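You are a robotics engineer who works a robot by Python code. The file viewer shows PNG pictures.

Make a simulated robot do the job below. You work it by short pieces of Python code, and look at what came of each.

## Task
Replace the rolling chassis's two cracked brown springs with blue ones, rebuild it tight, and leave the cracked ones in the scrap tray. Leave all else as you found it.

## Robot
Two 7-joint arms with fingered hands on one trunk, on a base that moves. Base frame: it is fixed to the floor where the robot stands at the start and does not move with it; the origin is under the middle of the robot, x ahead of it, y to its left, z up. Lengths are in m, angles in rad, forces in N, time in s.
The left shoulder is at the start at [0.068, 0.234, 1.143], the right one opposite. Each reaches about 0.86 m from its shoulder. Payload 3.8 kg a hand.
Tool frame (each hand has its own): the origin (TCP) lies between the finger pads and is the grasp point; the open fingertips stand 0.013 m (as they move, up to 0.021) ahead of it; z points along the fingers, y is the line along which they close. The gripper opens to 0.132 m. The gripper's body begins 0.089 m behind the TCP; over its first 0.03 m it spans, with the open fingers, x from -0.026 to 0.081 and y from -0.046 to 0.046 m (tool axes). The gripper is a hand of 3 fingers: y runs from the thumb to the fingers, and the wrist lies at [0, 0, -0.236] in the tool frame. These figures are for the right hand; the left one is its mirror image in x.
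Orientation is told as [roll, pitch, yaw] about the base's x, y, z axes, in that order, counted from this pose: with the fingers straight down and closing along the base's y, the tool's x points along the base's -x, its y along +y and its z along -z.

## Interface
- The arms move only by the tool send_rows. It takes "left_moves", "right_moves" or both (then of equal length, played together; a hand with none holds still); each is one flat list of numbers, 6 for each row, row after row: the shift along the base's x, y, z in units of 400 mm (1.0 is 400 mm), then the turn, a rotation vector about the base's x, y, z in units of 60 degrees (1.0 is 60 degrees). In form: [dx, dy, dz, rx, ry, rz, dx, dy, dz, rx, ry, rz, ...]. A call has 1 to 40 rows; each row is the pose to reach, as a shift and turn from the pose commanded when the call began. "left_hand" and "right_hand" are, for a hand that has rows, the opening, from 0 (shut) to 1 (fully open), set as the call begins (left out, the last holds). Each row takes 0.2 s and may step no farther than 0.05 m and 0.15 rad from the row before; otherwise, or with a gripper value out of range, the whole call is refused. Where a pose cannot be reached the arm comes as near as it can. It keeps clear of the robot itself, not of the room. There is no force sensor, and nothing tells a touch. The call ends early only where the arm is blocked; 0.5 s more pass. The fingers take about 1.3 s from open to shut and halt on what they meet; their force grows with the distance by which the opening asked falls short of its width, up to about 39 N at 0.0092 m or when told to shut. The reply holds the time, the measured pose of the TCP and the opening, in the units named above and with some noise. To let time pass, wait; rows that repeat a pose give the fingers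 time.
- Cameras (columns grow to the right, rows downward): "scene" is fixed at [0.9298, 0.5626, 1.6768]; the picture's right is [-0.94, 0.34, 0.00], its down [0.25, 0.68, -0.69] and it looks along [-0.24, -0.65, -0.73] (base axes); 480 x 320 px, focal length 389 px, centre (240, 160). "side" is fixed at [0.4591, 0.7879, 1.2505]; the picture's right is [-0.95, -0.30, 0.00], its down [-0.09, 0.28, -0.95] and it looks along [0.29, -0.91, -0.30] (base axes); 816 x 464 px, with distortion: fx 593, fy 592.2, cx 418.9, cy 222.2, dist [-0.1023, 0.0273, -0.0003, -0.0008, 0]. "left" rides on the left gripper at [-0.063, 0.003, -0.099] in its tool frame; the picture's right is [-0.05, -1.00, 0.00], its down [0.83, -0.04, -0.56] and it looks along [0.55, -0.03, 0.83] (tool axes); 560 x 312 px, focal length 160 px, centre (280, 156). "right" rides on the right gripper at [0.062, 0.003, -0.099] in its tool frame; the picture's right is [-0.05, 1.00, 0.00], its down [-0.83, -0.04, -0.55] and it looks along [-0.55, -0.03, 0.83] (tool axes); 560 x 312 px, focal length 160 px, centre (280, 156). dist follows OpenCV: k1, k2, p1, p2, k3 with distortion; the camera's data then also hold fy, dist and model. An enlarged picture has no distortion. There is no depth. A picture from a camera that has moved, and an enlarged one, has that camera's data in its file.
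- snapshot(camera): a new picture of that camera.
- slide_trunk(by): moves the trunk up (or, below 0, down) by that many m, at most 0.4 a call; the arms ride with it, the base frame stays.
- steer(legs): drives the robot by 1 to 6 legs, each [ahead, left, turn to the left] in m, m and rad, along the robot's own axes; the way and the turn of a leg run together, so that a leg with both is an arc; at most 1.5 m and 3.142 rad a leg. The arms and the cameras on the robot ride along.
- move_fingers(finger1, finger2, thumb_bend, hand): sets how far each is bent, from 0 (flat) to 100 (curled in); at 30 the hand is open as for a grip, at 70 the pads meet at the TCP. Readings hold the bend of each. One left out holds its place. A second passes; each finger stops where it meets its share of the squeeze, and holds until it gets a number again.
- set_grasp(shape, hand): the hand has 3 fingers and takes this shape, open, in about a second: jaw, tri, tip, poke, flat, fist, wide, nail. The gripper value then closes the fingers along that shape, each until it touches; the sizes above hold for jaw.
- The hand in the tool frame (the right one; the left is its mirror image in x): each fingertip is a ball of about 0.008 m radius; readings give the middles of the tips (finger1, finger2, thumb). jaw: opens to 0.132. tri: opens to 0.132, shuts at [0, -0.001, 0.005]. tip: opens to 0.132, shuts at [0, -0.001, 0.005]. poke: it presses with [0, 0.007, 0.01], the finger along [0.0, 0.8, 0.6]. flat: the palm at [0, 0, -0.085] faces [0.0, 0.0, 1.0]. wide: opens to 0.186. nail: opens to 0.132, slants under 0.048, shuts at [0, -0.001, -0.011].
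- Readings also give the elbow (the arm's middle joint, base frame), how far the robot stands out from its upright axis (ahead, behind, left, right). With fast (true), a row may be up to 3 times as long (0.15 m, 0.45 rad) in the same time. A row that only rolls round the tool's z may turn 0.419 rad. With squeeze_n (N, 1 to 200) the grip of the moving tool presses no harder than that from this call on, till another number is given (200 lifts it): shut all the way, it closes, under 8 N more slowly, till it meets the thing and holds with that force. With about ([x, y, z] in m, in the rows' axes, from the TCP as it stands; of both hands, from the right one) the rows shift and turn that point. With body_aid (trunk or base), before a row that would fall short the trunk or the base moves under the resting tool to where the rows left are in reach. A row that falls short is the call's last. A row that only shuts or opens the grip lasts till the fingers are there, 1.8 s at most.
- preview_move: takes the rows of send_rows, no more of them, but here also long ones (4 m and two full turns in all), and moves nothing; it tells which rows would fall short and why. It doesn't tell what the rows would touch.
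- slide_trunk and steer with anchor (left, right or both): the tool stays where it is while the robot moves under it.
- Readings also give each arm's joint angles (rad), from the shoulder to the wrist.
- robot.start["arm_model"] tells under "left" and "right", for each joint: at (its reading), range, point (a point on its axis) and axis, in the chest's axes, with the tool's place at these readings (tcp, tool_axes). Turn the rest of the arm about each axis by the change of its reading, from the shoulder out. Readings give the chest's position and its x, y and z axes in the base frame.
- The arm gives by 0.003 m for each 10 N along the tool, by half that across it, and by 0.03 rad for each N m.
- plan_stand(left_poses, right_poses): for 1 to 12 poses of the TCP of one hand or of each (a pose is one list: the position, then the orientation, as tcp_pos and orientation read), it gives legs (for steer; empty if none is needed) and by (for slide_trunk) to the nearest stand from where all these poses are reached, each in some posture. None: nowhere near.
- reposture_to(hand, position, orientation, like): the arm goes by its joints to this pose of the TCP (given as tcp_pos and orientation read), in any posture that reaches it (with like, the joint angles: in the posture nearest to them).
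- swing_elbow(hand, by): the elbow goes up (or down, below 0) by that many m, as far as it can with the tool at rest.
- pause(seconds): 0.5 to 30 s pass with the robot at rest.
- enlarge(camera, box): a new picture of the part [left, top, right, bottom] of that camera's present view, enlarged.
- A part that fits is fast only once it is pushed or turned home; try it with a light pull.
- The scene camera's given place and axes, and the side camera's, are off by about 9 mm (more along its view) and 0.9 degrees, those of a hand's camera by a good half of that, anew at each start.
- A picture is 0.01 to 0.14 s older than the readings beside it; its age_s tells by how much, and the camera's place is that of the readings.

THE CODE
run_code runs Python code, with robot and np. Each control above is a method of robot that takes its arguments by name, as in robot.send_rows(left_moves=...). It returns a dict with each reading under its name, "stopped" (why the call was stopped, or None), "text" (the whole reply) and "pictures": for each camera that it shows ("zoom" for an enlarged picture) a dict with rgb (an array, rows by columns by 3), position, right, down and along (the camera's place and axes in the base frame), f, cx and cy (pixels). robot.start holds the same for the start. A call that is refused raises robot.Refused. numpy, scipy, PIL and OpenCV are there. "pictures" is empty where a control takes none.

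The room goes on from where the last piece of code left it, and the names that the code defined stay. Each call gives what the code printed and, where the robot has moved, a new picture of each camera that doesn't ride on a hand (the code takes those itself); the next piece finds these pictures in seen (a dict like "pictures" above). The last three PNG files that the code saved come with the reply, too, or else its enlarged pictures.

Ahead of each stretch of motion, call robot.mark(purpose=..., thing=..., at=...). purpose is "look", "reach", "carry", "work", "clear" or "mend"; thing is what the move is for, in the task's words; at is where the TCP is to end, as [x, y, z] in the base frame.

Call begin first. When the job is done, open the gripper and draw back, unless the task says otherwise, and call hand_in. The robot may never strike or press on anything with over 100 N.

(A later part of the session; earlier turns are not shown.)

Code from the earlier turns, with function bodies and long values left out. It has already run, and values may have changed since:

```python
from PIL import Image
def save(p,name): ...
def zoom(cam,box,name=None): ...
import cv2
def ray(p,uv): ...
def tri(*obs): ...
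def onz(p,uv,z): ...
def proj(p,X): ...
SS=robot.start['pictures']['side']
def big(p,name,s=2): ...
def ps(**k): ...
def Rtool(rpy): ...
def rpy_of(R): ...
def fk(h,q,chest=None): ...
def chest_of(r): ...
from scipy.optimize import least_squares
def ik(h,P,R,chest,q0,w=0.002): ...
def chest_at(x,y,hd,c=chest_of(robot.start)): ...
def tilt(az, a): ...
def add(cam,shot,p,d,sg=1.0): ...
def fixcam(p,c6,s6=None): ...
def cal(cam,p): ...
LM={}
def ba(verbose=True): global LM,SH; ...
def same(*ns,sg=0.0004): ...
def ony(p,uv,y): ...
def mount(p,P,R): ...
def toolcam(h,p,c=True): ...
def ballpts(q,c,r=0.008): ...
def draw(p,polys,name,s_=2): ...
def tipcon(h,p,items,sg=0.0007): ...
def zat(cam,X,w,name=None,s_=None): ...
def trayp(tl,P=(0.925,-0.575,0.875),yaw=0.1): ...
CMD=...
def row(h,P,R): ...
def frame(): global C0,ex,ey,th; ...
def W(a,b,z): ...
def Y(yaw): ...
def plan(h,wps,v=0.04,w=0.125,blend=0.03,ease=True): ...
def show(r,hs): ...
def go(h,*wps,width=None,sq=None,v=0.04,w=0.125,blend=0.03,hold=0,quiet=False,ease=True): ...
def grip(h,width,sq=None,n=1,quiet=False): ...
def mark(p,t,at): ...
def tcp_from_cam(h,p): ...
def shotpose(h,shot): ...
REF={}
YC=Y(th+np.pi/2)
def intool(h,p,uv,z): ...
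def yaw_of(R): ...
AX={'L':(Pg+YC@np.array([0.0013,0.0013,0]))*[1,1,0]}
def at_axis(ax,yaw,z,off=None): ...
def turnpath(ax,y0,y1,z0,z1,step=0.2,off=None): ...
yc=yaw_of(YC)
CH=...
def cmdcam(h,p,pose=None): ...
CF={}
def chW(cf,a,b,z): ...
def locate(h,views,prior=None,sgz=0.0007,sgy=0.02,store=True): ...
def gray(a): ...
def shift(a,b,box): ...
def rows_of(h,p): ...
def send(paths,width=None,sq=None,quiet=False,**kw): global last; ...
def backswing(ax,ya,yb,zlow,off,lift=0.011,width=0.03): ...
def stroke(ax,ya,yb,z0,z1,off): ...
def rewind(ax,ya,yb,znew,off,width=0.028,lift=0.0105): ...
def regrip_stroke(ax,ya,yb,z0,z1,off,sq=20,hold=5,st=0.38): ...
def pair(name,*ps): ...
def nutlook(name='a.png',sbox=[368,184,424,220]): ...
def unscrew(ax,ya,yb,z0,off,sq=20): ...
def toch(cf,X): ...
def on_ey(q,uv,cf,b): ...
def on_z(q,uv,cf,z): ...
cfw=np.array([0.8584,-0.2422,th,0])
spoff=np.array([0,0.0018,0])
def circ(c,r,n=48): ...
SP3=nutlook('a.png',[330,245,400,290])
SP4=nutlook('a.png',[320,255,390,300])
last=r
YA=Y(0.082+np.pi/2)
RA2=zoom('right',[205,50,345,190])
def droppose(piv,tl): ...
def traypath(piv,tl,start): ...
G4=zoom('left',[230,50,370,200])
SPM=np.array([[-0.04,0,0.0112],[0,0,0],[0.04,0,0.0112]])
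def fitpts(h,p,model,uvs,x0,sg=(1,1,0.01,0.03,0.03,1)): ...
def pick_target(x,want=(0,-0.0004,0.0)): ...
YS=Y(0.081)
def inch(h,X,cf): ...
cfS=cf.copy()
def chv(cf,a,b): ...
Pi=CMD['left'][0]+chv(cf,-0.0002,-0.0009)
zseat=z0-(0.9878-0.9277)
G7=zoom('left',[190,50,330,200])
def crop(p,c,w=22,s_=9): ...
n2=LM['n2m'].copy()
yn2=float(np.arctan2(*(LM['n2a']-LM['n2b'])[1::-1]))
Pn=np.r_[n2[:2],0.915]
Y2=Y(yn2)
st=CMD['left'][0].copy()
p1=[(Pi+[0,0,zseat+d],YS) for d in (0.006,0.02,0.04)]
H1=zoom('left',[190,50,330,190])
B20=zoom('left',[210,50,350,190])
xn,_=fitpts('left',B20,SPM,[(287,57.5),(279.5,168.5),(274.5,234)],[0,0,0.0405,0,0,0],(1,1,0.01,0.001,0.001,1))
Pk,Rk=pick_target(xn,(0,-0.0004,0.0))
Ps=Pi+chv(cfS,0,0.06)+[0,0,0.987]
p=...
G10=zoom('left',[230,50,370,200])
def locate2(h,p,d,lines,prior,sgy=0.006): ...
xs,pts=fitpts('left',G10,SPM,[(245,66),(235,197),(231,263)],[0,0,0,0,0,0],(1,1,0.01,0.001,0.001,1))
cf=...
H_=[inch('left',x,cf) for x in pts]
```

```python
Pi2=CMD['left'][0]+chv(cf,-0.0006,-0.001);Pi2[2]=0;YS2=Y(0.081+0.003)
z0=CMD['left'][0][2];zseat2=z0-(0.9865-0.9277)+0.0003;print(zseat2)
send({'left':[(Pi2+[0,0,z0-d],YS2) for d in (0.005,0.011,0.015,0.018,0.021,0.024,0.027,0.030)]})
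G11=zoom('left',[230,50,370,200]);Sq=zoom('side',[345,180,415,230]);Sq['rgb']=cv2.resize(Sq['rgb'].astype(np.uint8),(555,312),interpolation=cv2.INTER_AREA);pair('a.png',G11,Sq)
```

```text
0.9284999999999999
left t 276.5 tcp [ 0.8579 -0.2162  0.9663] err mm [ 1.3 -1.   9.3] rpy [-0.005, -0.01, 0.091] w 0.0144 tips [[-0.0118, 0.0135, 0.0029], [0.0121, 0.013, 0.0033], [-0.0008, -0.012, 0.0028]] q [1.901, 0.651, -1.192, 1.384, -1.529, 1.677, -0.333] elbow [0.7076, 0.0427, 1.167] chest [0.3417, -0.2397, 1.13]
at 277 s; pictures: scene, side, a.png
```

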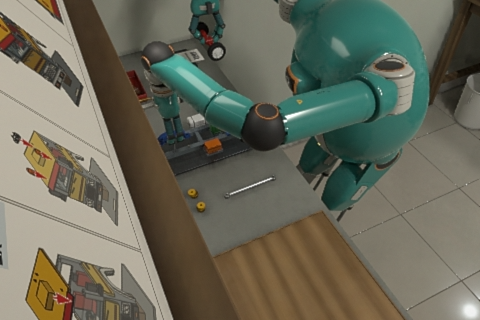

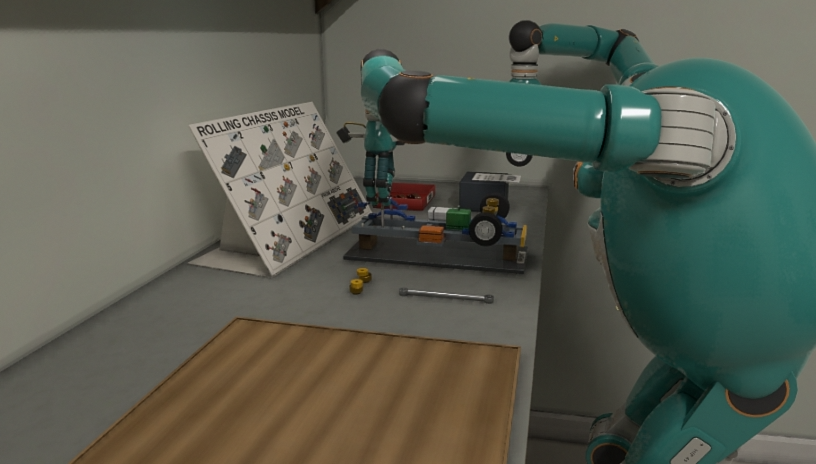

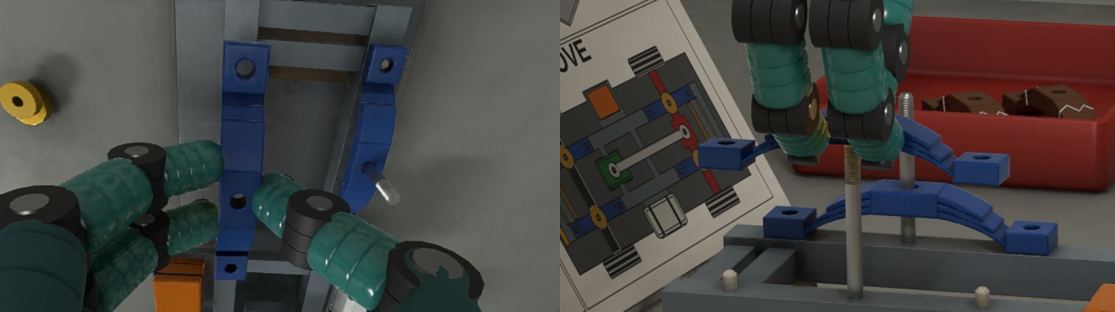

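```python
mark('mend','second blue spring',Pi2+[0,0,0.972])
send({'left':[(Pi2+[0,0,z],YS2) for z in (0.963,0.968,0.971,0.972,0.972)]})
G12=zoom('left',[230,50,370,200]);big(G12,'a.png');Sq=zoom('side',[350,185,410,225],'b.png')
G12b=zoom('left',[235,105,329,195]);big(G12b,'c.png')
```

```text
left t 278.0 tcp [ 0.8565 -0.215   0.972 ] err mm [-0.1  0.2  0. ] rpy [-0.003, -0.002, 0.089] w 0.0108 tips [[-0.0123, 0.0139, 0.0058], [0.0123, 0.0143, 0.0047], [0.0002, -0.0106, 0.0045]] q [1.913, 0.651, -1.189, 1.379, -1.517, 1.691, -0.335] elbow [0.7098, 0.0387, 1.1693] chest [0.3432, -0.2403, 1.1292]
at 278 s; pictures: scene, side, a.png, b.png, c.png
```

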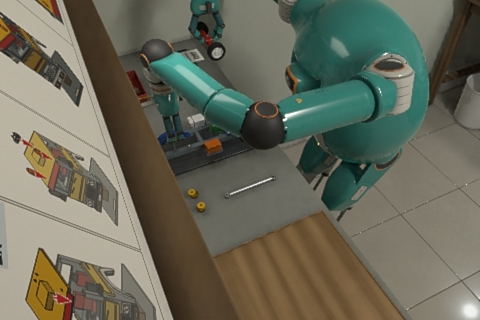

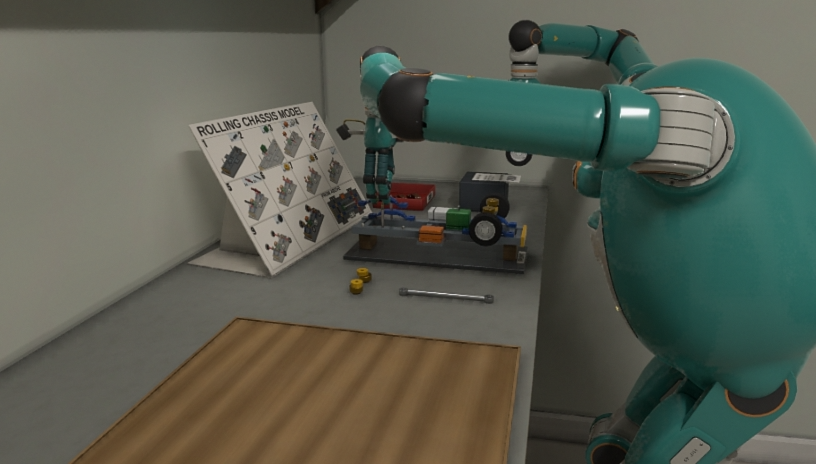

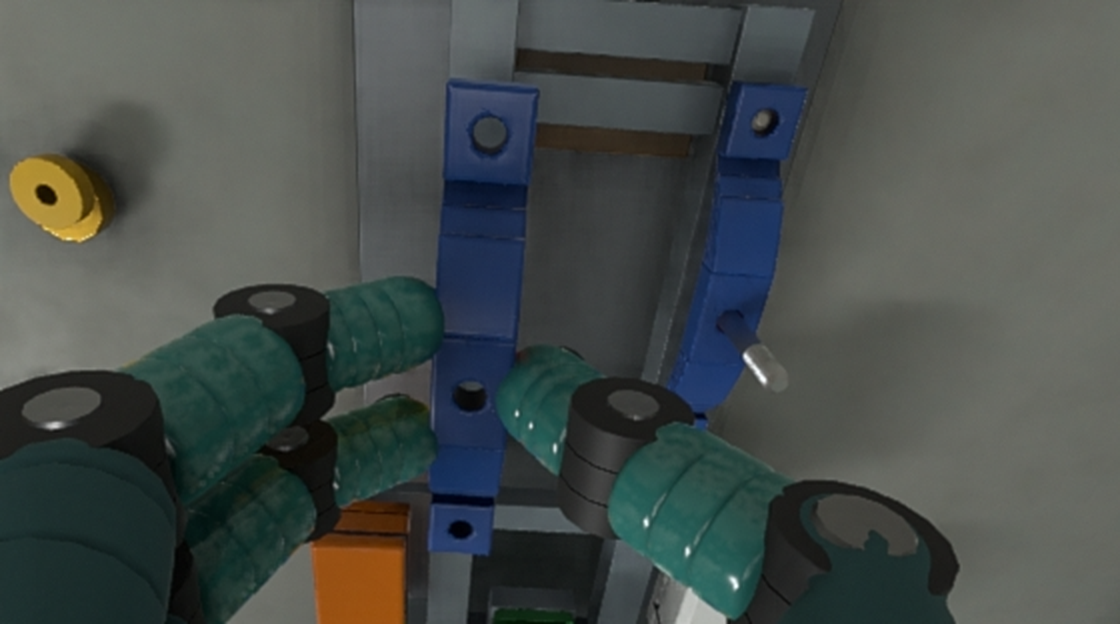

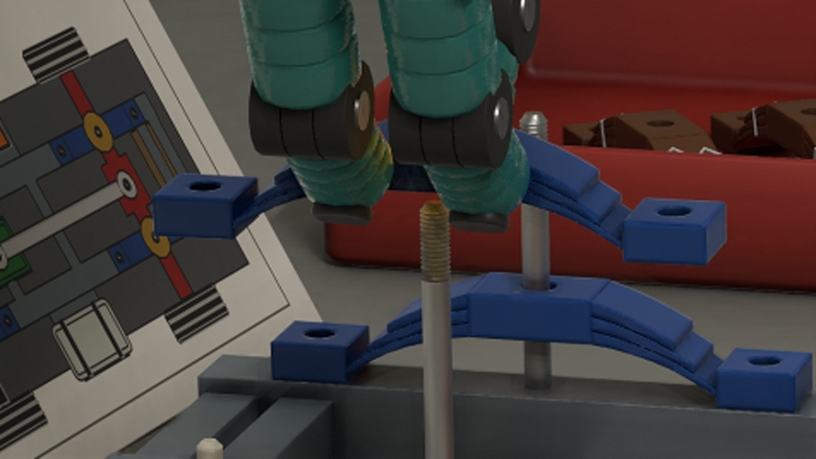

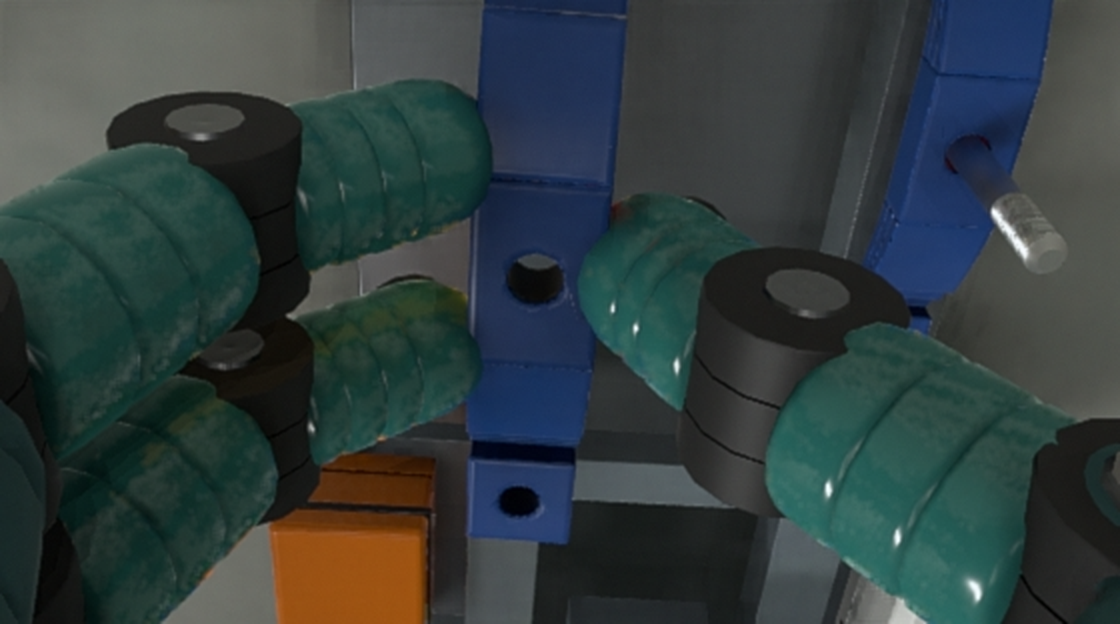

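```python
xs,pts=fitpts('left',G12,SPM,[(244.5,66.5),(234.5,198),(230,264.5)],[0,0,0,0,0,0],(1,1,0.01,0.001,0.001,1))
cf=locate2('left',G12,dict(pRRa=(381,60.5),tipR=(388,189.5)),[((242.5,15),0.03,0.9095),((224.2,300),0.03,0.9095)],[0.859,-0.243,0.081,0.0003])
H_=[inch('left',x,cf) for x in pts];print(H_)
# the same measure on the first spring when it stood on its post, as a check of the method
sv=CMD['left'];CMD['left']=[Pi+[0,0,0.956],YS]
x7,p7=fitpts('left',G7,SPM,[(327,71),(318,202.5),(314.5,268)],[0,0,0,0,0,0],(1,1,0.01,0.001,0.001,1))
CMD['left']=sv
Image.fromarray(np.hstack([crop(G7,(318,215),70,3),crop(G12,(235,210),70,3),crop(G4,(237,210),70,3)])).save('a.png')
```

```text
fit [-0.0007  0.0012 -0.0004  0.0001  0.      0.0083] res [-0.3 -0.1  0.7  0.2 -0.5 -0.2]
chassis [ 0.8589 -0.243   0.078  -0.0008] [-0.7 -1.2  0.4  1.3  0.1  0.1 -1.1 -0.5]
[array([0.0406, 0.029 , 0.962 ]), array([0.0006, 0.0291, 0.9732]), array([-0.0394,  0.0292,  0.962 ])]
fit [ 0.0004  0.001  -0.0015  0.0001  0.     -0.0014] res [-0.4 -0.   0.8  0.1 -0.5 -0.1]
at 278 s; pictures: a.png
```

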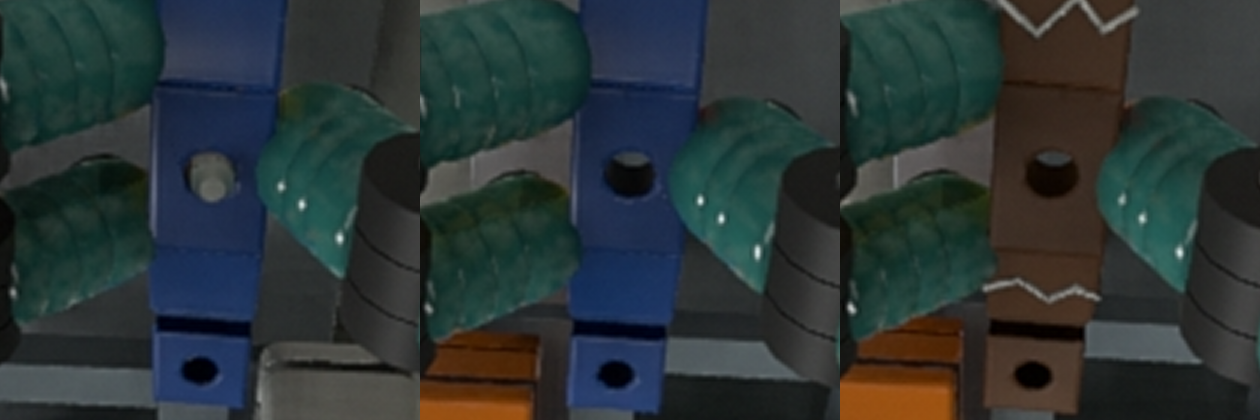

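```python
Pi2=Pi2+chv(cf,0.0001,0.0011)
send({'left':[(Pi2+[0,0,z],YS2) for z in (0.972,0.971,0.9695,0.968,0.9665,0.965,0.9635)]})
G13=zoom('left',[230,50,370,200]);Sq2=zoom('side',[350,185,410,225]);print('foot drop px',shift(Sq['rgb'],Sq2['rgb'],(615,185,740,275)))
Sq2['rgb']=cv2.resize(Sq2['rgb'].astype(np.uint8),(555,312),interpolation=cv2.INTER_AREA);pair('a.png',G13,Sq2)
```

```text
left t 279.8 tcp [ 0.8562 -0.2139  0.9626] err mm [-0.4  0.2 -0.9] rpy [-0.003, -0.002, 0.089] w 0.0105 tips [[-0.0123, 0.0139, 0.0058], [0.0121, 0.0136, 0.005], [0.0002, -0.0106, 0.0045]] q [1.897, 0.654, -1.194, 1.389, -1.525, 1.679, -0.333] elbow [0.7099, 0.0386, 1.1651] chest [0.3432, -0.2403, 1.1292]
foot drop px None
at 280 s; pictures: scene, side, a.png
```

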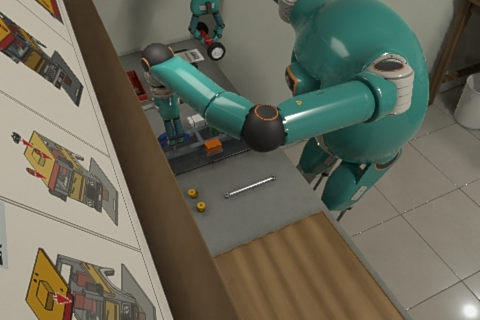

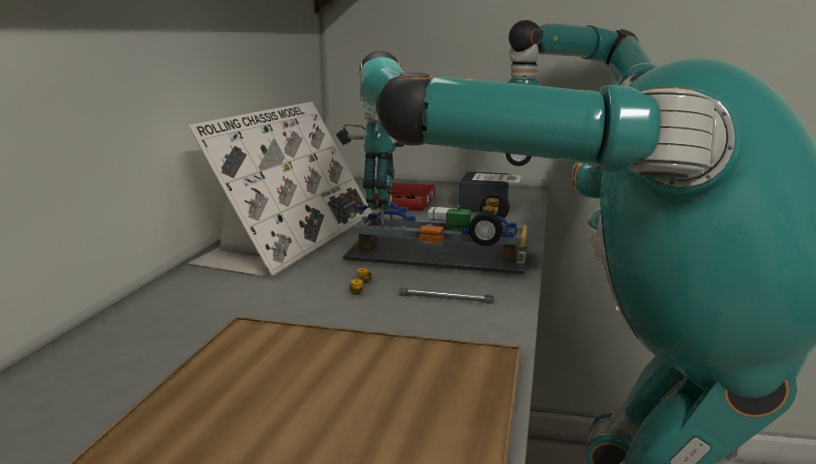

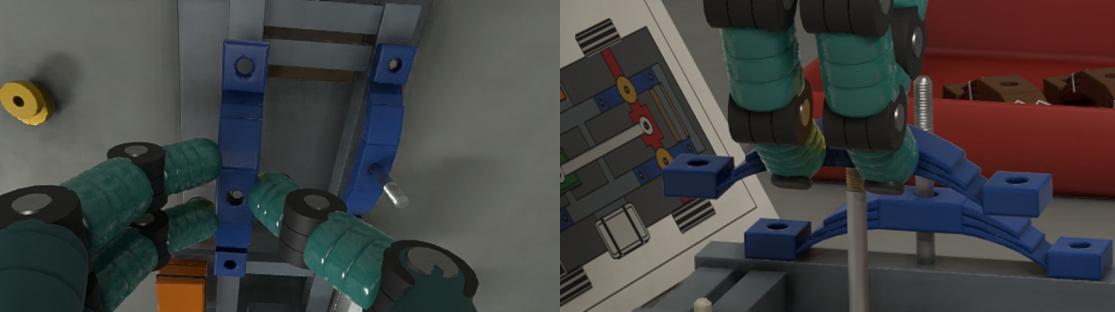

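```python
zseat2=0.9275
mark('work','second blue spring',Pi2+[0,0,zseat2])
send({'left':[(Pi2+[0,0,zseat2+d],YS2) for d in (0.032,0.026,0.020,0.014,0.009,0.006,0.004,0.002,0.0)]})
G14=zoom('left',[230,50,370,200]);Sa=zoom('side',[350,190,420,236])
ok=last['left_tcp_pos'][2]-CMD['left'][0][2]<0.003
if ok:
    send({'left':[(Pi2+[0,0,zseat2+d],YS2) for d in (-0.003,-0.006,-0.007)]},width=0.0,sq=200)
    Sb=zoom('side',[350,190,420,236])
    send({'left':[(Pi2+[0,0,zseat2+d],YS2) for d in (-0.004,-0.001,0.0005,0.0015)]})
    Sc=zoom('side',[350,190,420,236])
    for S_ in (Sa,Sc): print('feet',shift(Sb['rgb'],S_['rgb'],(535,330,645,405)),shift(Sb['rgb'],S_['rgb'],(130,305,235,375)),'finger',shift(Sb['rgb'],S_['rgb'],(310,90,440,200)))
    Image.fromarray(np.vstack([Sa['rgb'][230:430],Sb['rgb'][230:430],Sc['rgb'][230:430]]).astype(np.uint8)).save('b.png')
save(G14,'a.png')
```

```text
left t 281.7 tcp [ 0.8556 -0.2143  0.9302] err mm [-1.  -0.2  2.7] rpy [-0.003, -0.004, 0.089] w 0.0105 tips [[-0.0123, 0.0139, 0.0058], [0.0114, 0.0136, 0.0037], [0.0004, -0.0119, 0.0041]] q [1.847, 0.644, -1.218, 1.403, -1.566, 1.628, -0.328] elbow [0.7097, 0.0448, 1.1476] chest [0.343, -0.2404, 1.1293]
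left t 282.4 tcp [ 0.8555 -0.2152  0.9274] err mm [-1.1 -1.1  6.9] rpy [-0.004, -0.009, 0.087] w 0.0117 tips [[-0.0112, 0.0134, 0.0038], [0.0114, 0.0133, 0.0039], [0.0004, -0.0114, 0.0034]] q [1.843, 0.642, -1.22, 1.403, -1.571, 1.623, -0.328] elbow [0.7113, 0.046, 1.1478] chest [0.3436, -0.2394, 1.1311]
left t 283.5 tcp [ 0.8577 -0.2142  0.9307] err mm [ 1.1 -0.1  1.7] rpy [-0.003, -0.003, 0.088] w 0.0117 tips [[-0.0112, 0.0134, 0.0038], [0.0114, 0.0133, 0.0039], [0.0004, -0.0114, 0.0034]] q [1.848, 0.644, -1.218, 1.4, -1.566, 1.63, -0.33] elbow [0.713, 0.0469, 1.1479] chest [0.3437, -0.2399, 1.1298]
feet [-0.0879 -0.0285] [-0.0235 -0.0766] finger [-1.5839 -8.0413]
feet [-6.306  -1.4799] [-3.6635 -0.8165] finger [-6.7607 -8.5294]
at 284 s; pictures: scene, side, b.png, a.png
```

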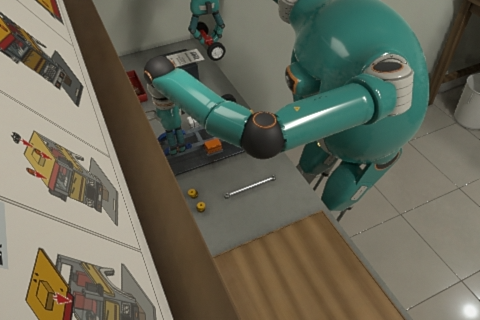

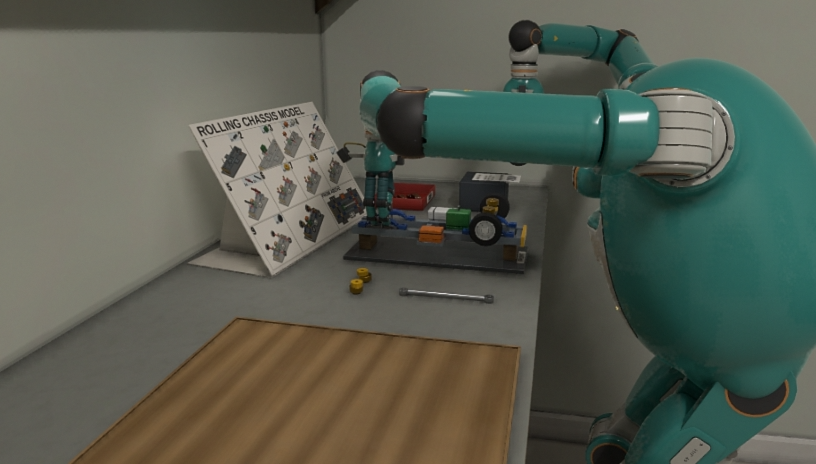

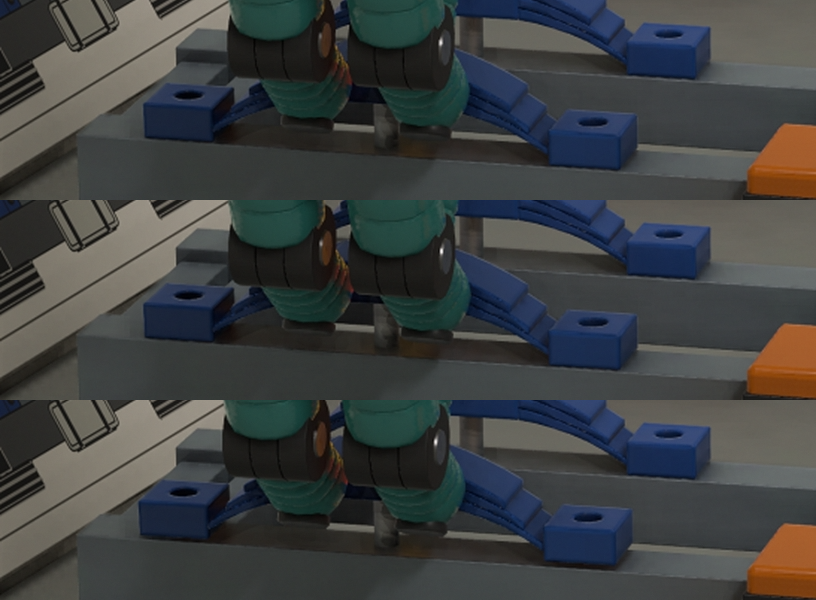

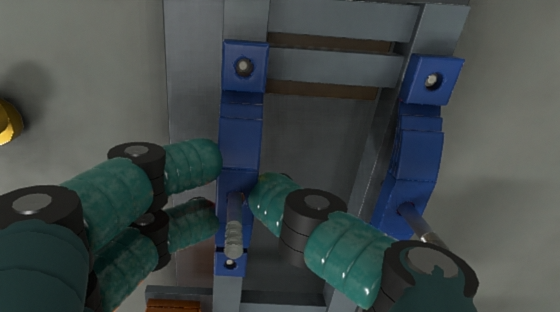

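```python
send({'left':[(Pi2+chv(cf,-0.0006,0)+[0,0,zseat2+d],YS2) for d in (0.001,0.0)]},quiet=True)
mark('clear','second blue spring',[0.83,-0.02,1.0])
grip('left',0.023,quiet=True)
send({'left':[(Pi2+[0,0,zseat2+d],YS2) for d in (0.006,0.02,0.04,0.055)]},quiet=True)
H2=zoom('left',[230,50,370,190]);save(H2,'a.png')
Pw=np.array([0.835,0.0,0.97])
go('left',(Pi2+[0,0.03,1.01],YS2),(Pw,YC),width=0.032,blend=0.03,quiet=True)
mark('carry','rear axle',REF['axle'][0])
Pu=REF['axle_up'].copy()
p=plan('right',[(Pu+[0,0,0.05],YA),(Pu+[0,0,0.008],YA)],v=0.035,blend=0.02)
r=send({'right':p+[(Pu+[0,0,d],YA) for d in (0.003,0.001,0,0)]})
RA3=zoom('right',[205,50,345,190]);big(RA3,'b.png');zoom('side',[350,165,430,235],'c.png');
```

```text
right t 293.6 tcp [ 0.8615 -0.242   0.98  ] err mm [ 1.5  0.1 -0. ] rpy [0.002, -0.002, 1.654] w 0.0254 tips [[0.0117, 0.0197, 0.0039], [-0.0123, 0.0194, 0.0037], [0.0002, -0.0187, 0.0031]] q [1.991, 0.597, -1.257, 1.292, -1.456, 1.662, 1.052] elbow [0.7078, -0.4998, 1.1869] chest [0.3445, -0.2396, 1.1289]
at 294 s; pictures: scene, side, a.png, b.png, c.png
```

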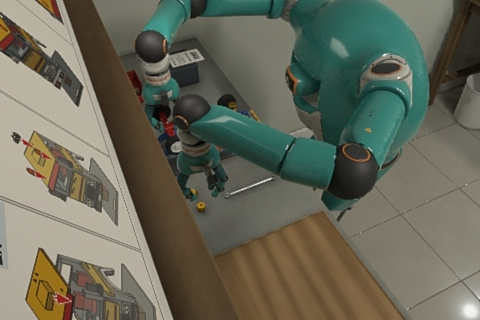

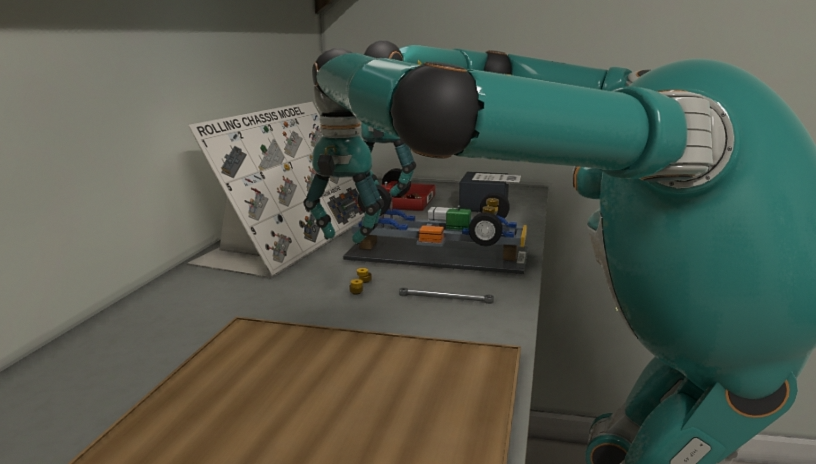

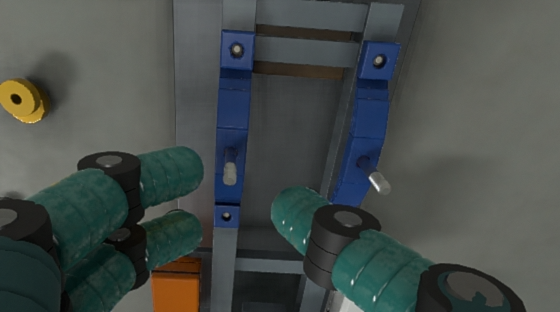

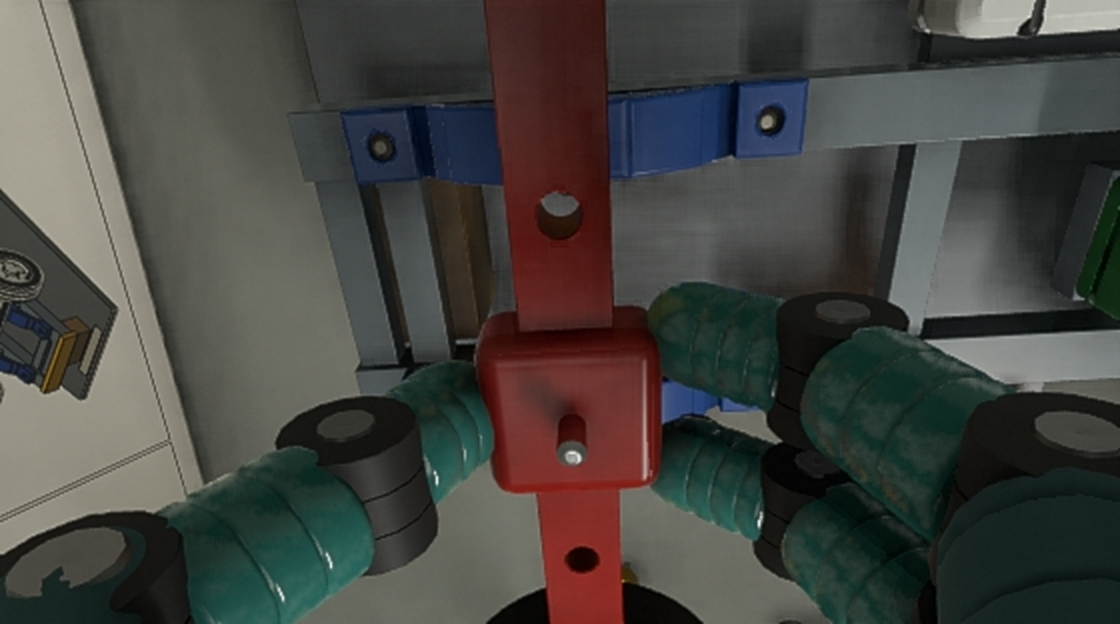

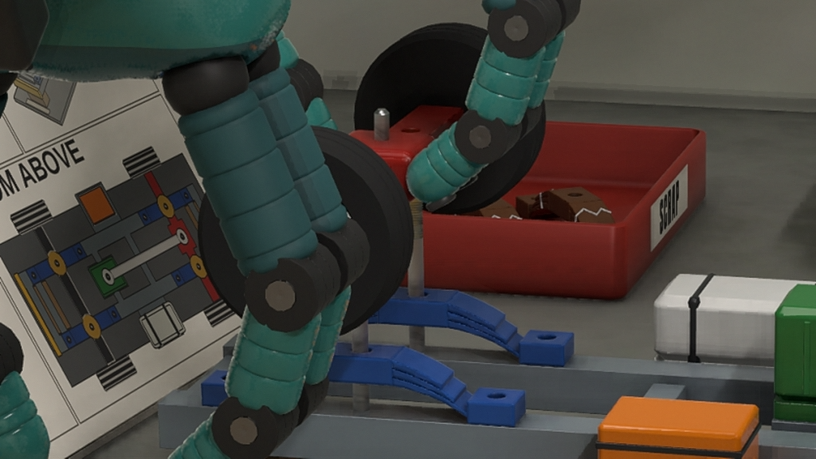

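```python
AXM=np.array([[0.03,0,0],[-0.03,0,0],[0,0,-0.0135]])
for nm,p,uv,d,ln in (('ref',RA2,[(281.5,108),(294,279),(289.5,229)],dict(pRRa=(188,73),pRRb=(381.5,60)),[]),('now',RA3,[(279.5,107.5),(291,279),(286,228.5)],dict(pRRa=(190,73.5),pRRb=(383.5,60)),[])):
    xa,pa=fitpts('right',p,AXM,uv,[0,0,0.0015,0,0,0],(1,1,0.001,0.02,0.01,1))
    c_=locate2('right',p,d,ln,[0.86,-0.2425,0.082,0.001])
    print(nm,[inch('right',x,c_) for x in pa])
cfR=c_
```

```text
fit [ 0.0006  0.0009  0.0011  0.0167 -0.0039 -0.0058] res [ 0.2  0.   0.2 -0.2 -0.3  0.1]
chassis [ 0.86   -0.2435  0.085   0.0009] [-0.1 -0.4  0.1  0.4 -0.1  0.5]
ref [array([-0.0007, -0.0292,  0.9779]), array([-0.0009,  0.0308,  0.9781]), array([-0.001 ,  0.0007,  0.9915])]
fit [ 0.0007  0.0001  0.0011  0.0088 -0.0062  0.0036] res [ 0.1 -0.   0.1 -0.3 -0.2  0.2]
chassis [ 0.8591 -0.2434  0.0861  0.0009] [-0.1 -0.5  0.1  0.5 -0.1  0.7]
now [array([ 0.0007, -0.0295,  0.9778]), array([0.0011, 0.0305, 0.9782]), array([0.0008, 0.0004, 0.9915])]
at 294 s; pictures: none, as the robot has not moved
```

```python
Pv=CMD['right'][0]+chv(cfR,-0.0008,-0.0003);Pv[2]=0;YA2=Y(0.085+np.pi/2);z0=CMD['right'][0][2]
r=send({'right':[(Pv+[0,0,z0-d],YA2) for d in (0.001,0.003,0.005,0.0065,0.008,0.0095,0.011,0.013)]})
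RA4=zoom('right',[205,50,345,190])
lag=(r['right_tcp_pos'][2]+tcp_from_cam('right',RA4)[0][2])/2-CMD['right'][0][2];print('lag',lag)
if lag<0.0022:
    mark('work','rear axle',Pv+[0,0,0.942])
    r=send({'right':[(Pv+[0,0,z],YA2) for z in (0.964,0.959,0.954,0.949,0.945,0.9425,0.9405)]})
RA5=zoom('right',[205,50,345,190]);pair('a.png',RA4,RA5);zoom('side',[350,178,450,250],'b.png');
```

```text
right t 295.5 tcp [ 0.86   -0.2417  0.9677] err mm [0.8 0.7 0.7] rpy [0.002, -0.002, 1.654] w 0.0254 tips [[0.0117, 0.0197, 0.0039], [-0.0123, 0.0194, 0.0037], [0.0002, -0.0187, 0.0031]] q [1.97, 0.599, -1.265, 1.309, -1.47, 1.642, 1.059] elbow [0.7112, -0.5, 1.1802] chest [0.3446, -0.2397, 1.1289]
lag 0.0008853668938549886
right t 297.2 tcp [ 0.8603 -0.243   0.941 ] err mm [ 1.1 -0.6  0.5] rpy [0.002, -0.002, 1.654] w 0.0254 tips [[0.0117, 0.0197, 0.0039], [-0.0123, 0.0194, 0.0037], [0.0002, -0.0187, 0.0031]] q [1.932, 0.59, -1.285, 1.319, -1.497, 1.604, 1.066] elbow [0.708, -0.5014, 1.1671] chest [0.3445, -0.2396, 1.1289]
at 297 s; pictures: scene, side, a.png, b.png
```

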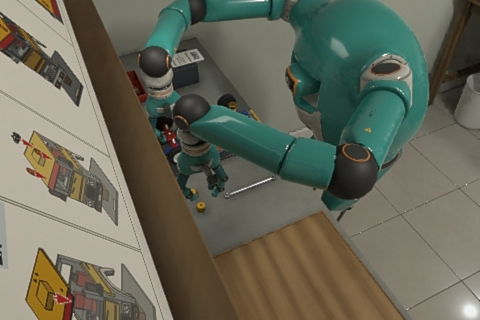

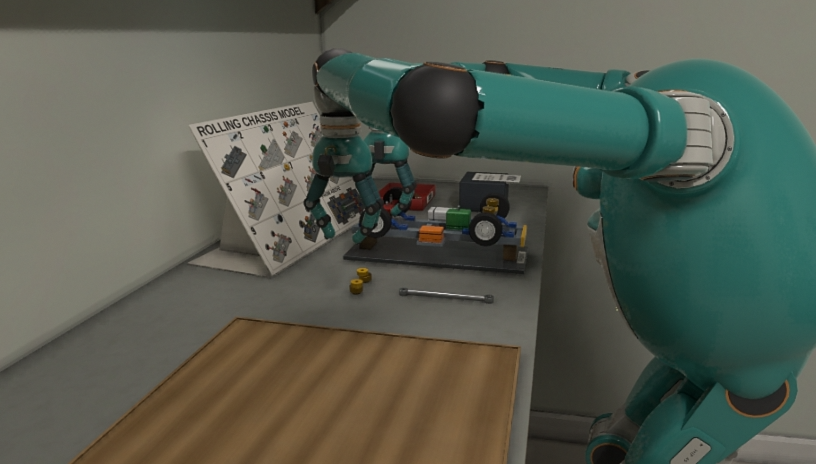

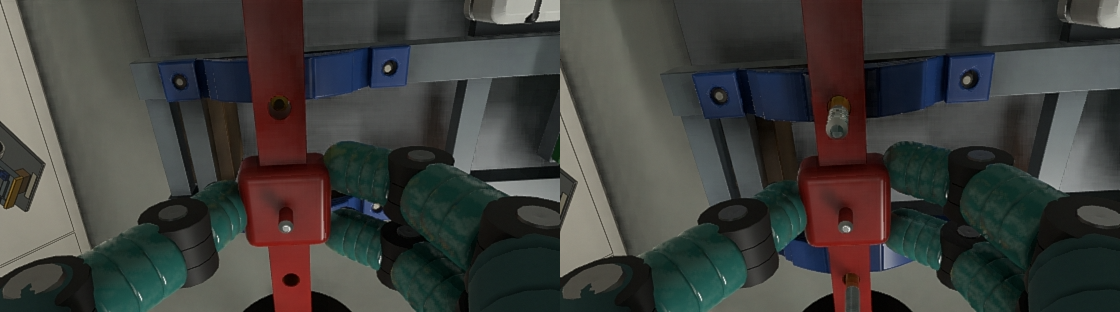

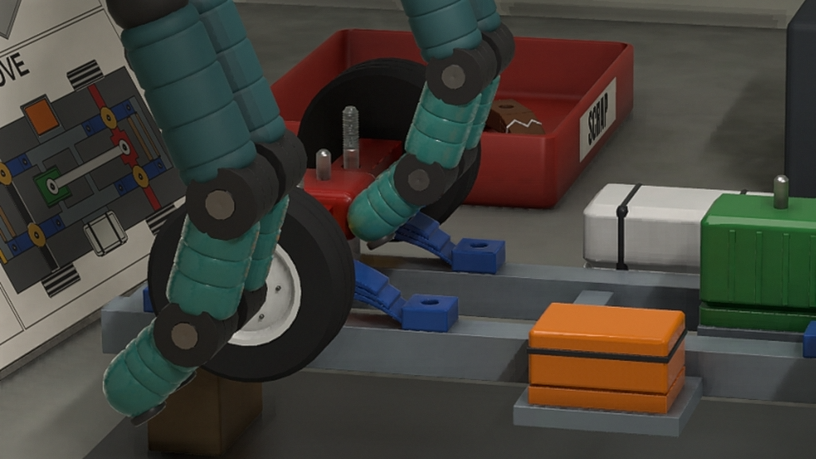

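```python
send({'right':[(Pv+[0,0,0.938],YA2)]*2},quiet=True)
mark('clear','rear axle',[0.68,-0.48,1.02])
send({'right':[(Pv+[0,0,0.9405],YA2)]*4},width=0.046,quiet=True)
r=go('right',(Pv+[0,0,1.015],YA2),(np.array([0.68,-0.48,1.02]),Y(0.92)),blend=0.025,width=0.06)
spR=REF['spR_park']+(YC@intool('left',SP4[0],(265,176),0.003))*[1,1,0];spR[2]=0
spL=REF['spL_park']+(YC@intool('left',SP3[0],(284,181),0.004))*[1,1,0];spL[2]=0
mark('reach','right rear yellow spacer',spR+[0,0,0.874])
P,R=at_axis(spR,yc,0.890,spoff)
p=plan('left',[(P+[0,0,0.03],YC),(P+[0,0,0.005],YC)],v=0.03)
send({'left':p+[(P+[0,0,0.0015],YC),(P,YC),(P,YC)]})
SP5=nutlook('a.png',[320,255,390,300])
RV=robot.snapshot(camera='right')['pictures']['right'];zat('right',chW(cfR,0,0,0.94),110,'b.png');
```

```text
right t 301.5 tcp [ 0.6776 -0.4818  1.023 ] err mm [-2.4 -1.8  3. ] rpy [0.001, 0.002, 0.921] w 0.0595 tips [[0.0121, 0.0364, 0.005], [-0.0119, 0.037, 0.0049], [0.0005, -0.0387, 0.004]] q [1.855, 1.56, -1.098, 2.283, -1.18, 1.639, 1.838] elbow [0.5407, -0.7469, 1.2274] chest [0.344, -0.2404, 1.1299]
left t 303.2 tcp [ 0.8398 -0.0408  0.891 ] err mm [1.7 0.1 1. ] rpy [0.0, 0.002, 1.656] w 0.0329 tips [[-0.0127, 0.024, 0.0055], [0.0121, 0.0236, 0.0059], [-0.0007, -0.0249, 0.0044]] q [1.677, 1.105, -1.257, 1.709, -1.545, 1.504, 1.063] elbow [0.6485, 0.189, 1.1445] chest [0.344, -0.2404, 1.13]
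cam z err -0.4 w 0.0329 [[-0.0127, 0.024, 0.0055], [0.0121, 0.0236, 0.0059], [-0.0007, -0.0249, 0.0044]] t 303.2
at 303 s; pictures: scene, side, a.png, b.png
```

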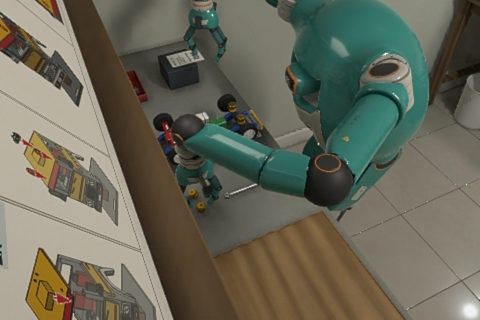

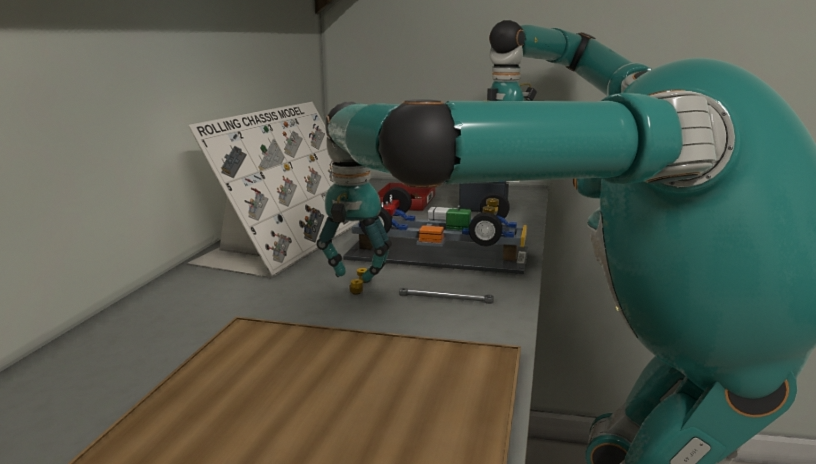

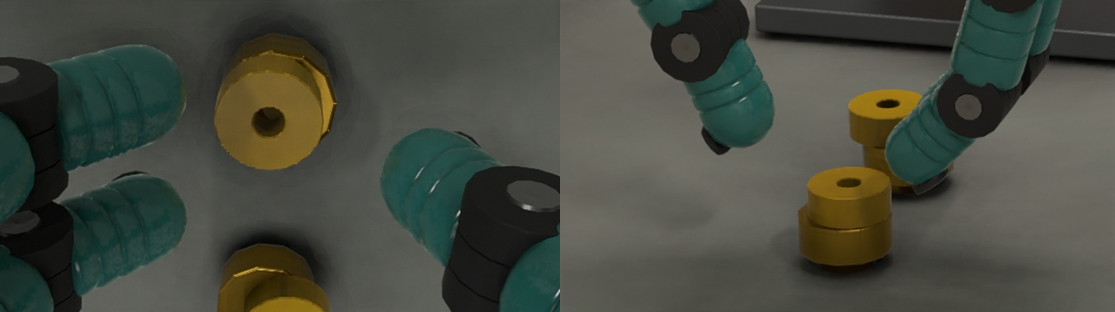

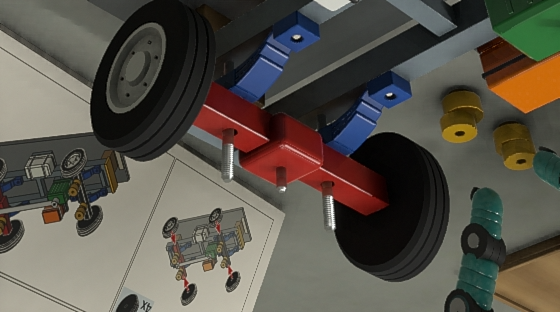

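```python
c=intool('left',SP5[0],(268,122),0.0194);print(c)
spR=(CMD['left'][0]+YC@c)*[1,1,0]
go('left',at_axis(spR,yc,0.8736,spoff),v=0.006,quiet=True)
r=grip('left',0.0,sq=9)
SP6=nutlook('a.png',[320,255,390,300])
cfn=np.array([0.8590,-0.2428,0.081,0.0003]);AX['R']=chW(cfn,0,-0.03,0)*[1,1,0];AX['L']=chW(cfn,0,0.03,0)*[1,1,0]
mark('carry','right rear yellow spacer',AX['R']+[0,0,0.951])
P,R=at_axis(AX['R'],yc+0.12,0.977,spoff);P0=CMD['left'][0].copy()
p=plan('left',[(P0+[0,0,0.06],YC),(np.r_[P0[:2]+[0,-0.03],1.005],YC),(P+[0,0,0.028],R),(P+[0,0,0.006],R)],blend=0.035,v=0.037)
send({'left':[(P0+[0,0,0.004],YC)]+p+[(P+[0,0,d],R) for d in (0.002,0,0,0)]})
B21=zoom('left',[210,45,350,175]);big(B21,'b.png')
def tworefs(name,X,sbox=None):
    a=zat('right',X,94);u,v=proj(cal('side',SS),X)
    b=zoom('side',[int(u-24),int(v-14),int(u+24),int(v+13)])
    a2=dict(a);a2['rgb']=cv2.resize(a['rgb'].astype(np.uint8),None,fx=1.47,fy=1.47,interpolation=cv2.INTER_CUBIC)[::-1,::-1][:,160:660]
    pair(name,a2,b);return a,b
V1=tworefs('c.png',AX['R']+[0,0,0.96])
```

```text
[-0.0013  0.0024  0.0194]
left t 305.8 tcp [ 0.8378 -0.0389  0.8731] err mm [ 0.5  0.8 -0.5] rpy [-0.001, 0.004, 1.657] w 0.0116 tips [[-0.0124, 0.012, 0.0052], [0.0122, 0.0137, 0.0043], [-0.0002, -0.0158, 0.004]] q [1.649, 1.1, -1.265, 1.71, -1.569, 1.477, 1.061] elbow [0.6453, 0.1906, 1.1353] chest [0.344, -0.2404, 1.1299]
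cam z err 0.3 w 0.0116 [[-0.0124, 0.012, 0.0052], [0.0122, 0.0137, 0.0043], [-0.0002, -0.0158, 0.004]] t 305.8
left t 309.2 tcp [ 0.8634 -0.2722  0.9773] err mm [0.2 0.1 0.3] rpy [-0.001, -0.002, 1.776] w 0.0114 tips [[-0.0124, 0.012, 0.0052], [0.0122, 0.0137, 0.0043], [0.0, -0.0147, 0.0041]] q [2.032, 0.497, -1.274, 1.182, -1.456, 1.66, 1.337] elbow [0.7106, -0.0154, 1.1858] chest [0.3451, -0.2404, 1.1257]
at 309 s; pictures: scene, side, a.png, b.png, c.png
```

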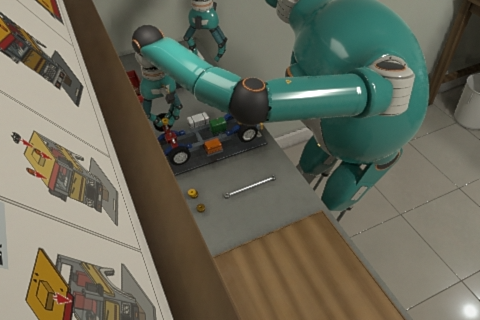

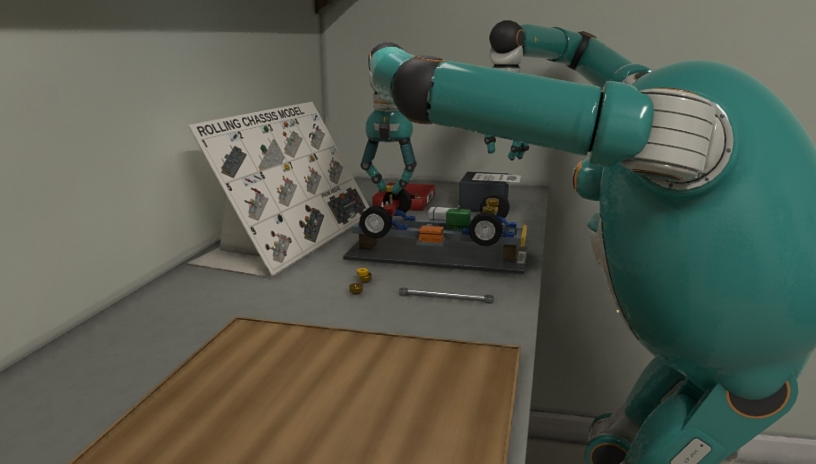

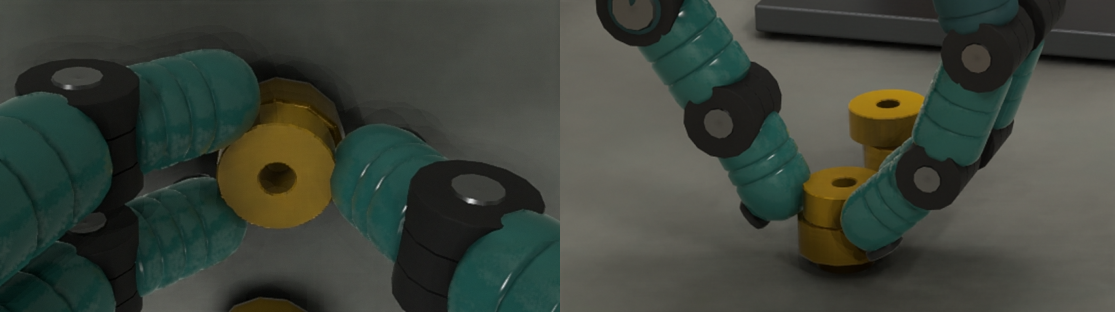

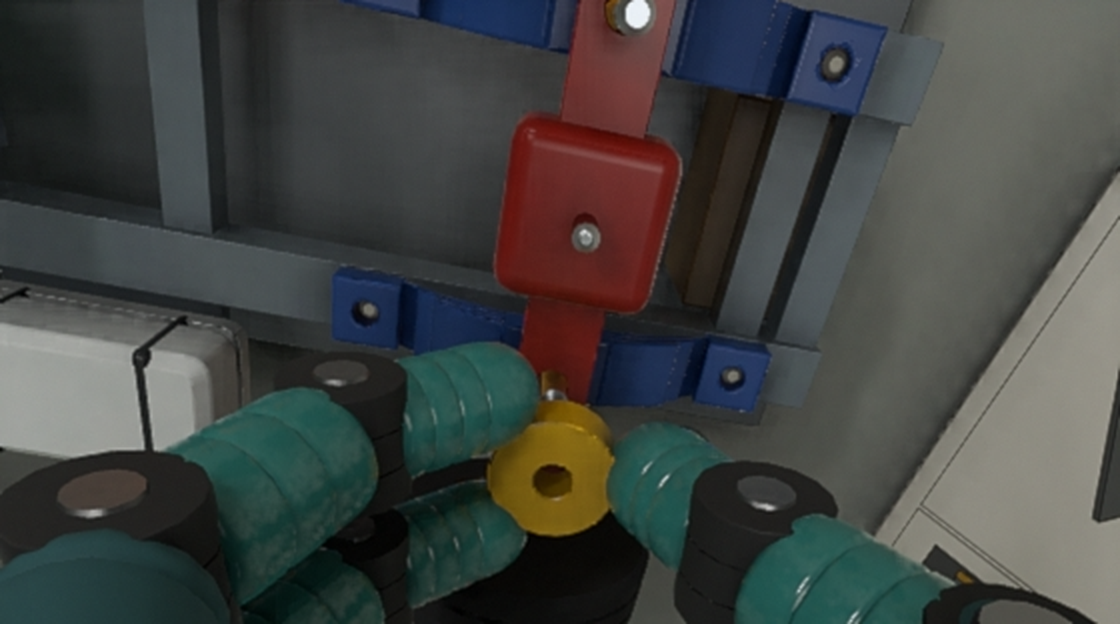

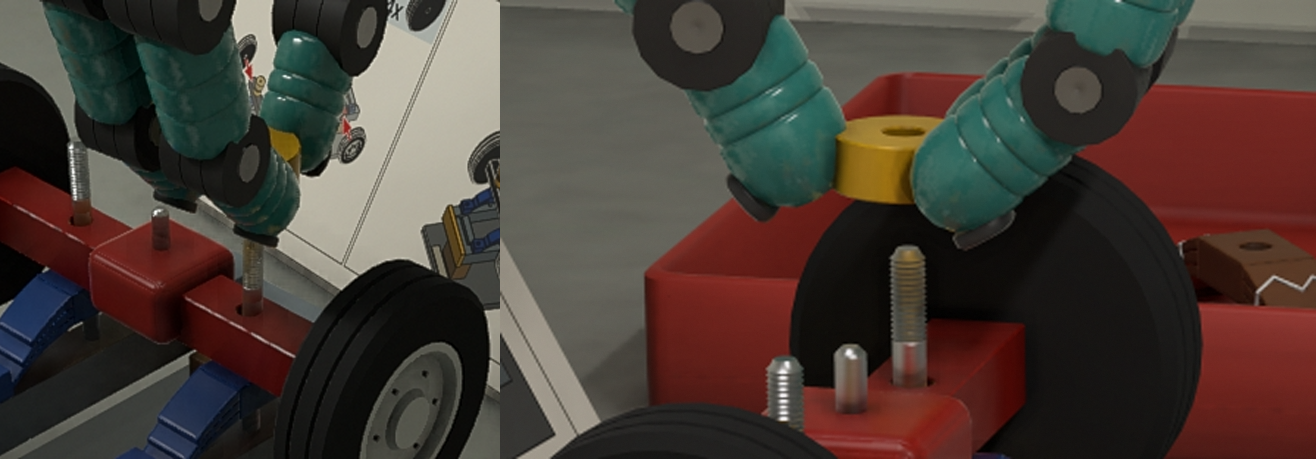

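```python
cf=locate2('left',B21,dict(pRLa=(418,32),pRRa=(366.5,188),pRRb=(183.5,155),tipL=(318.5,6)),[],[0.859,-0.2428,0.081,0.0003])
def side_z(p,uv,cf_,b): return on_ey(cal('side',p),uv,cfw,b)
zt=side_z(V1[1],(404,131),cf,-0.03)[2];ztip=side_z(V1[1],(406.5,247),cf,-0.03)[2];print('top above tip',zt-ztip)
q=cmdcam('left',B21);h_=on_z(q,(276,240.5),cf,0.9593+zt-ztip);print(h_)
```

```text
chassis [ 0.8593 -0.243   0.0826  0.0009] [-0.  -0.2 -0.3 -0.   0.2 -0.4  0.1  0.3  0.6  0.3]
top above tip 0.016577761094458632
[ 0.0001 -0.0293  0.9759]
at 309 s; pictures: none, as the robot has not moved
```

```python
def thread_on(Pxy,R,zs_fast,zs_rest,tol=0.0022):
    r=send({'left':[(Pxy+[0,0,z],R) for z in zs_fast]},quiet=True)
    a=zoom('left',[220,105,340,175]);lag=(r['left_tcp_pos'][2]+tcp_from_cam('left',a)[0][2])/2-CMD['left'][0][2];print('lag',round(lag,4))
    if lag>tol: save(a,'a.png');raise RuntimeError('caught on the tip')
    r=send({'left':[(Pxy+[0,0,z],R) for z in zs_rest]});return a
Pq=CMD['left'][0]+chv(cf,0.0001,-0.0006);Pq[2]=0;Rq=CMD['left'][1]
AX['R']=chW(cf,0,-0.03,0)*[1,1,0];AX['L']=chW(cf,0,0.03,0)*[1,1,0];print(AX)
a=thread_on(Pq,Rq,(0.975,0.972,0.970,0.968,0.966,0.964,0.962),(0.959,0.955,0.952,0.950))
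mark('clear','right rear yellow spacer',Pq+[0,0,0.99])
grip('left',0.03,quiet=True)
SP7=nutlook('a.png')
mark('reach','left rear yellow spacer',spL+[0,0,0.874])
P,R=at_axis(spL,yc,0.890,spoff)
p=plan('left',[(Pq+[0,0,1.0],Rq),(np.r_[P[:2]+[0,0.01],1.005],YC),(P+[0,0,0.005],YC)],v=0.037,blend=0.03)
send({'left':[(Pq+[0,0,0.955],Rq)]+p+[(P+[0,0,0.0015],YC),(P,YC),(P,YC)]},width=0.034)
SP5=nutlook('b.png',[330,245,400,290])
```

```text
{'L': array([ 0.8568, -0.2131,  0.    ]), 'R': array([ 0.8618, -0.2729,  0.    ])}
lag 0.0
left t 312.4 tcp [ 0.8631 -0.2735  0.9505] err mm [-0.2 -0.6  0.5] rpy [-0.001, -0.001, 1.774] w 0.012 tips [[-0.0124, 0.012, 0.0052], [0.0116, 0.0117, 0.0045], [0.0, -0.0147, 0.0041]] q [1.993, 0.489, -1.292, 1.197, -1.48, 1.62, 1.344] elbow [0.7131, -0.0162, 1.1707] chest [0.3449, -0.2402, 1.1257]
cam z err -1.0 w 0.0305 [[-0.0123, 0.023, 0.0055], [0.0121, 0.0232, 0.005], [-0.0005, -0.0245, 0.0039]] t 313.5
left t 316.6 tcp [ 0.8496 -0.0917  0.8893] err mm [ 1.6 -1.5 -0.7] rpy [0.003, -0.002, 1.663] w 0.0343 tips [[-0.0118, 0.0245, 0.0048], [0.0118, 0.0253, 0.0054], [-0.0002, -0.0257, 0.0036]] q [1.745, 0.972, -1.29, 1.635, -1.545, 1.515, 1.136] elbow [0.6753, 0.1479, 1.1424] chest [0.3446, -0.2397, 1.1278]
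cam z err -0.3 w 0.0343 [[-0.0118, 0.0245, 0.0048], [0.0118, 0.0253, 0.0054], [-0.0002, -0.0257, 0.0036]] t 316.6
at 317 s; pictures: scene, side, a.png, b.png
```

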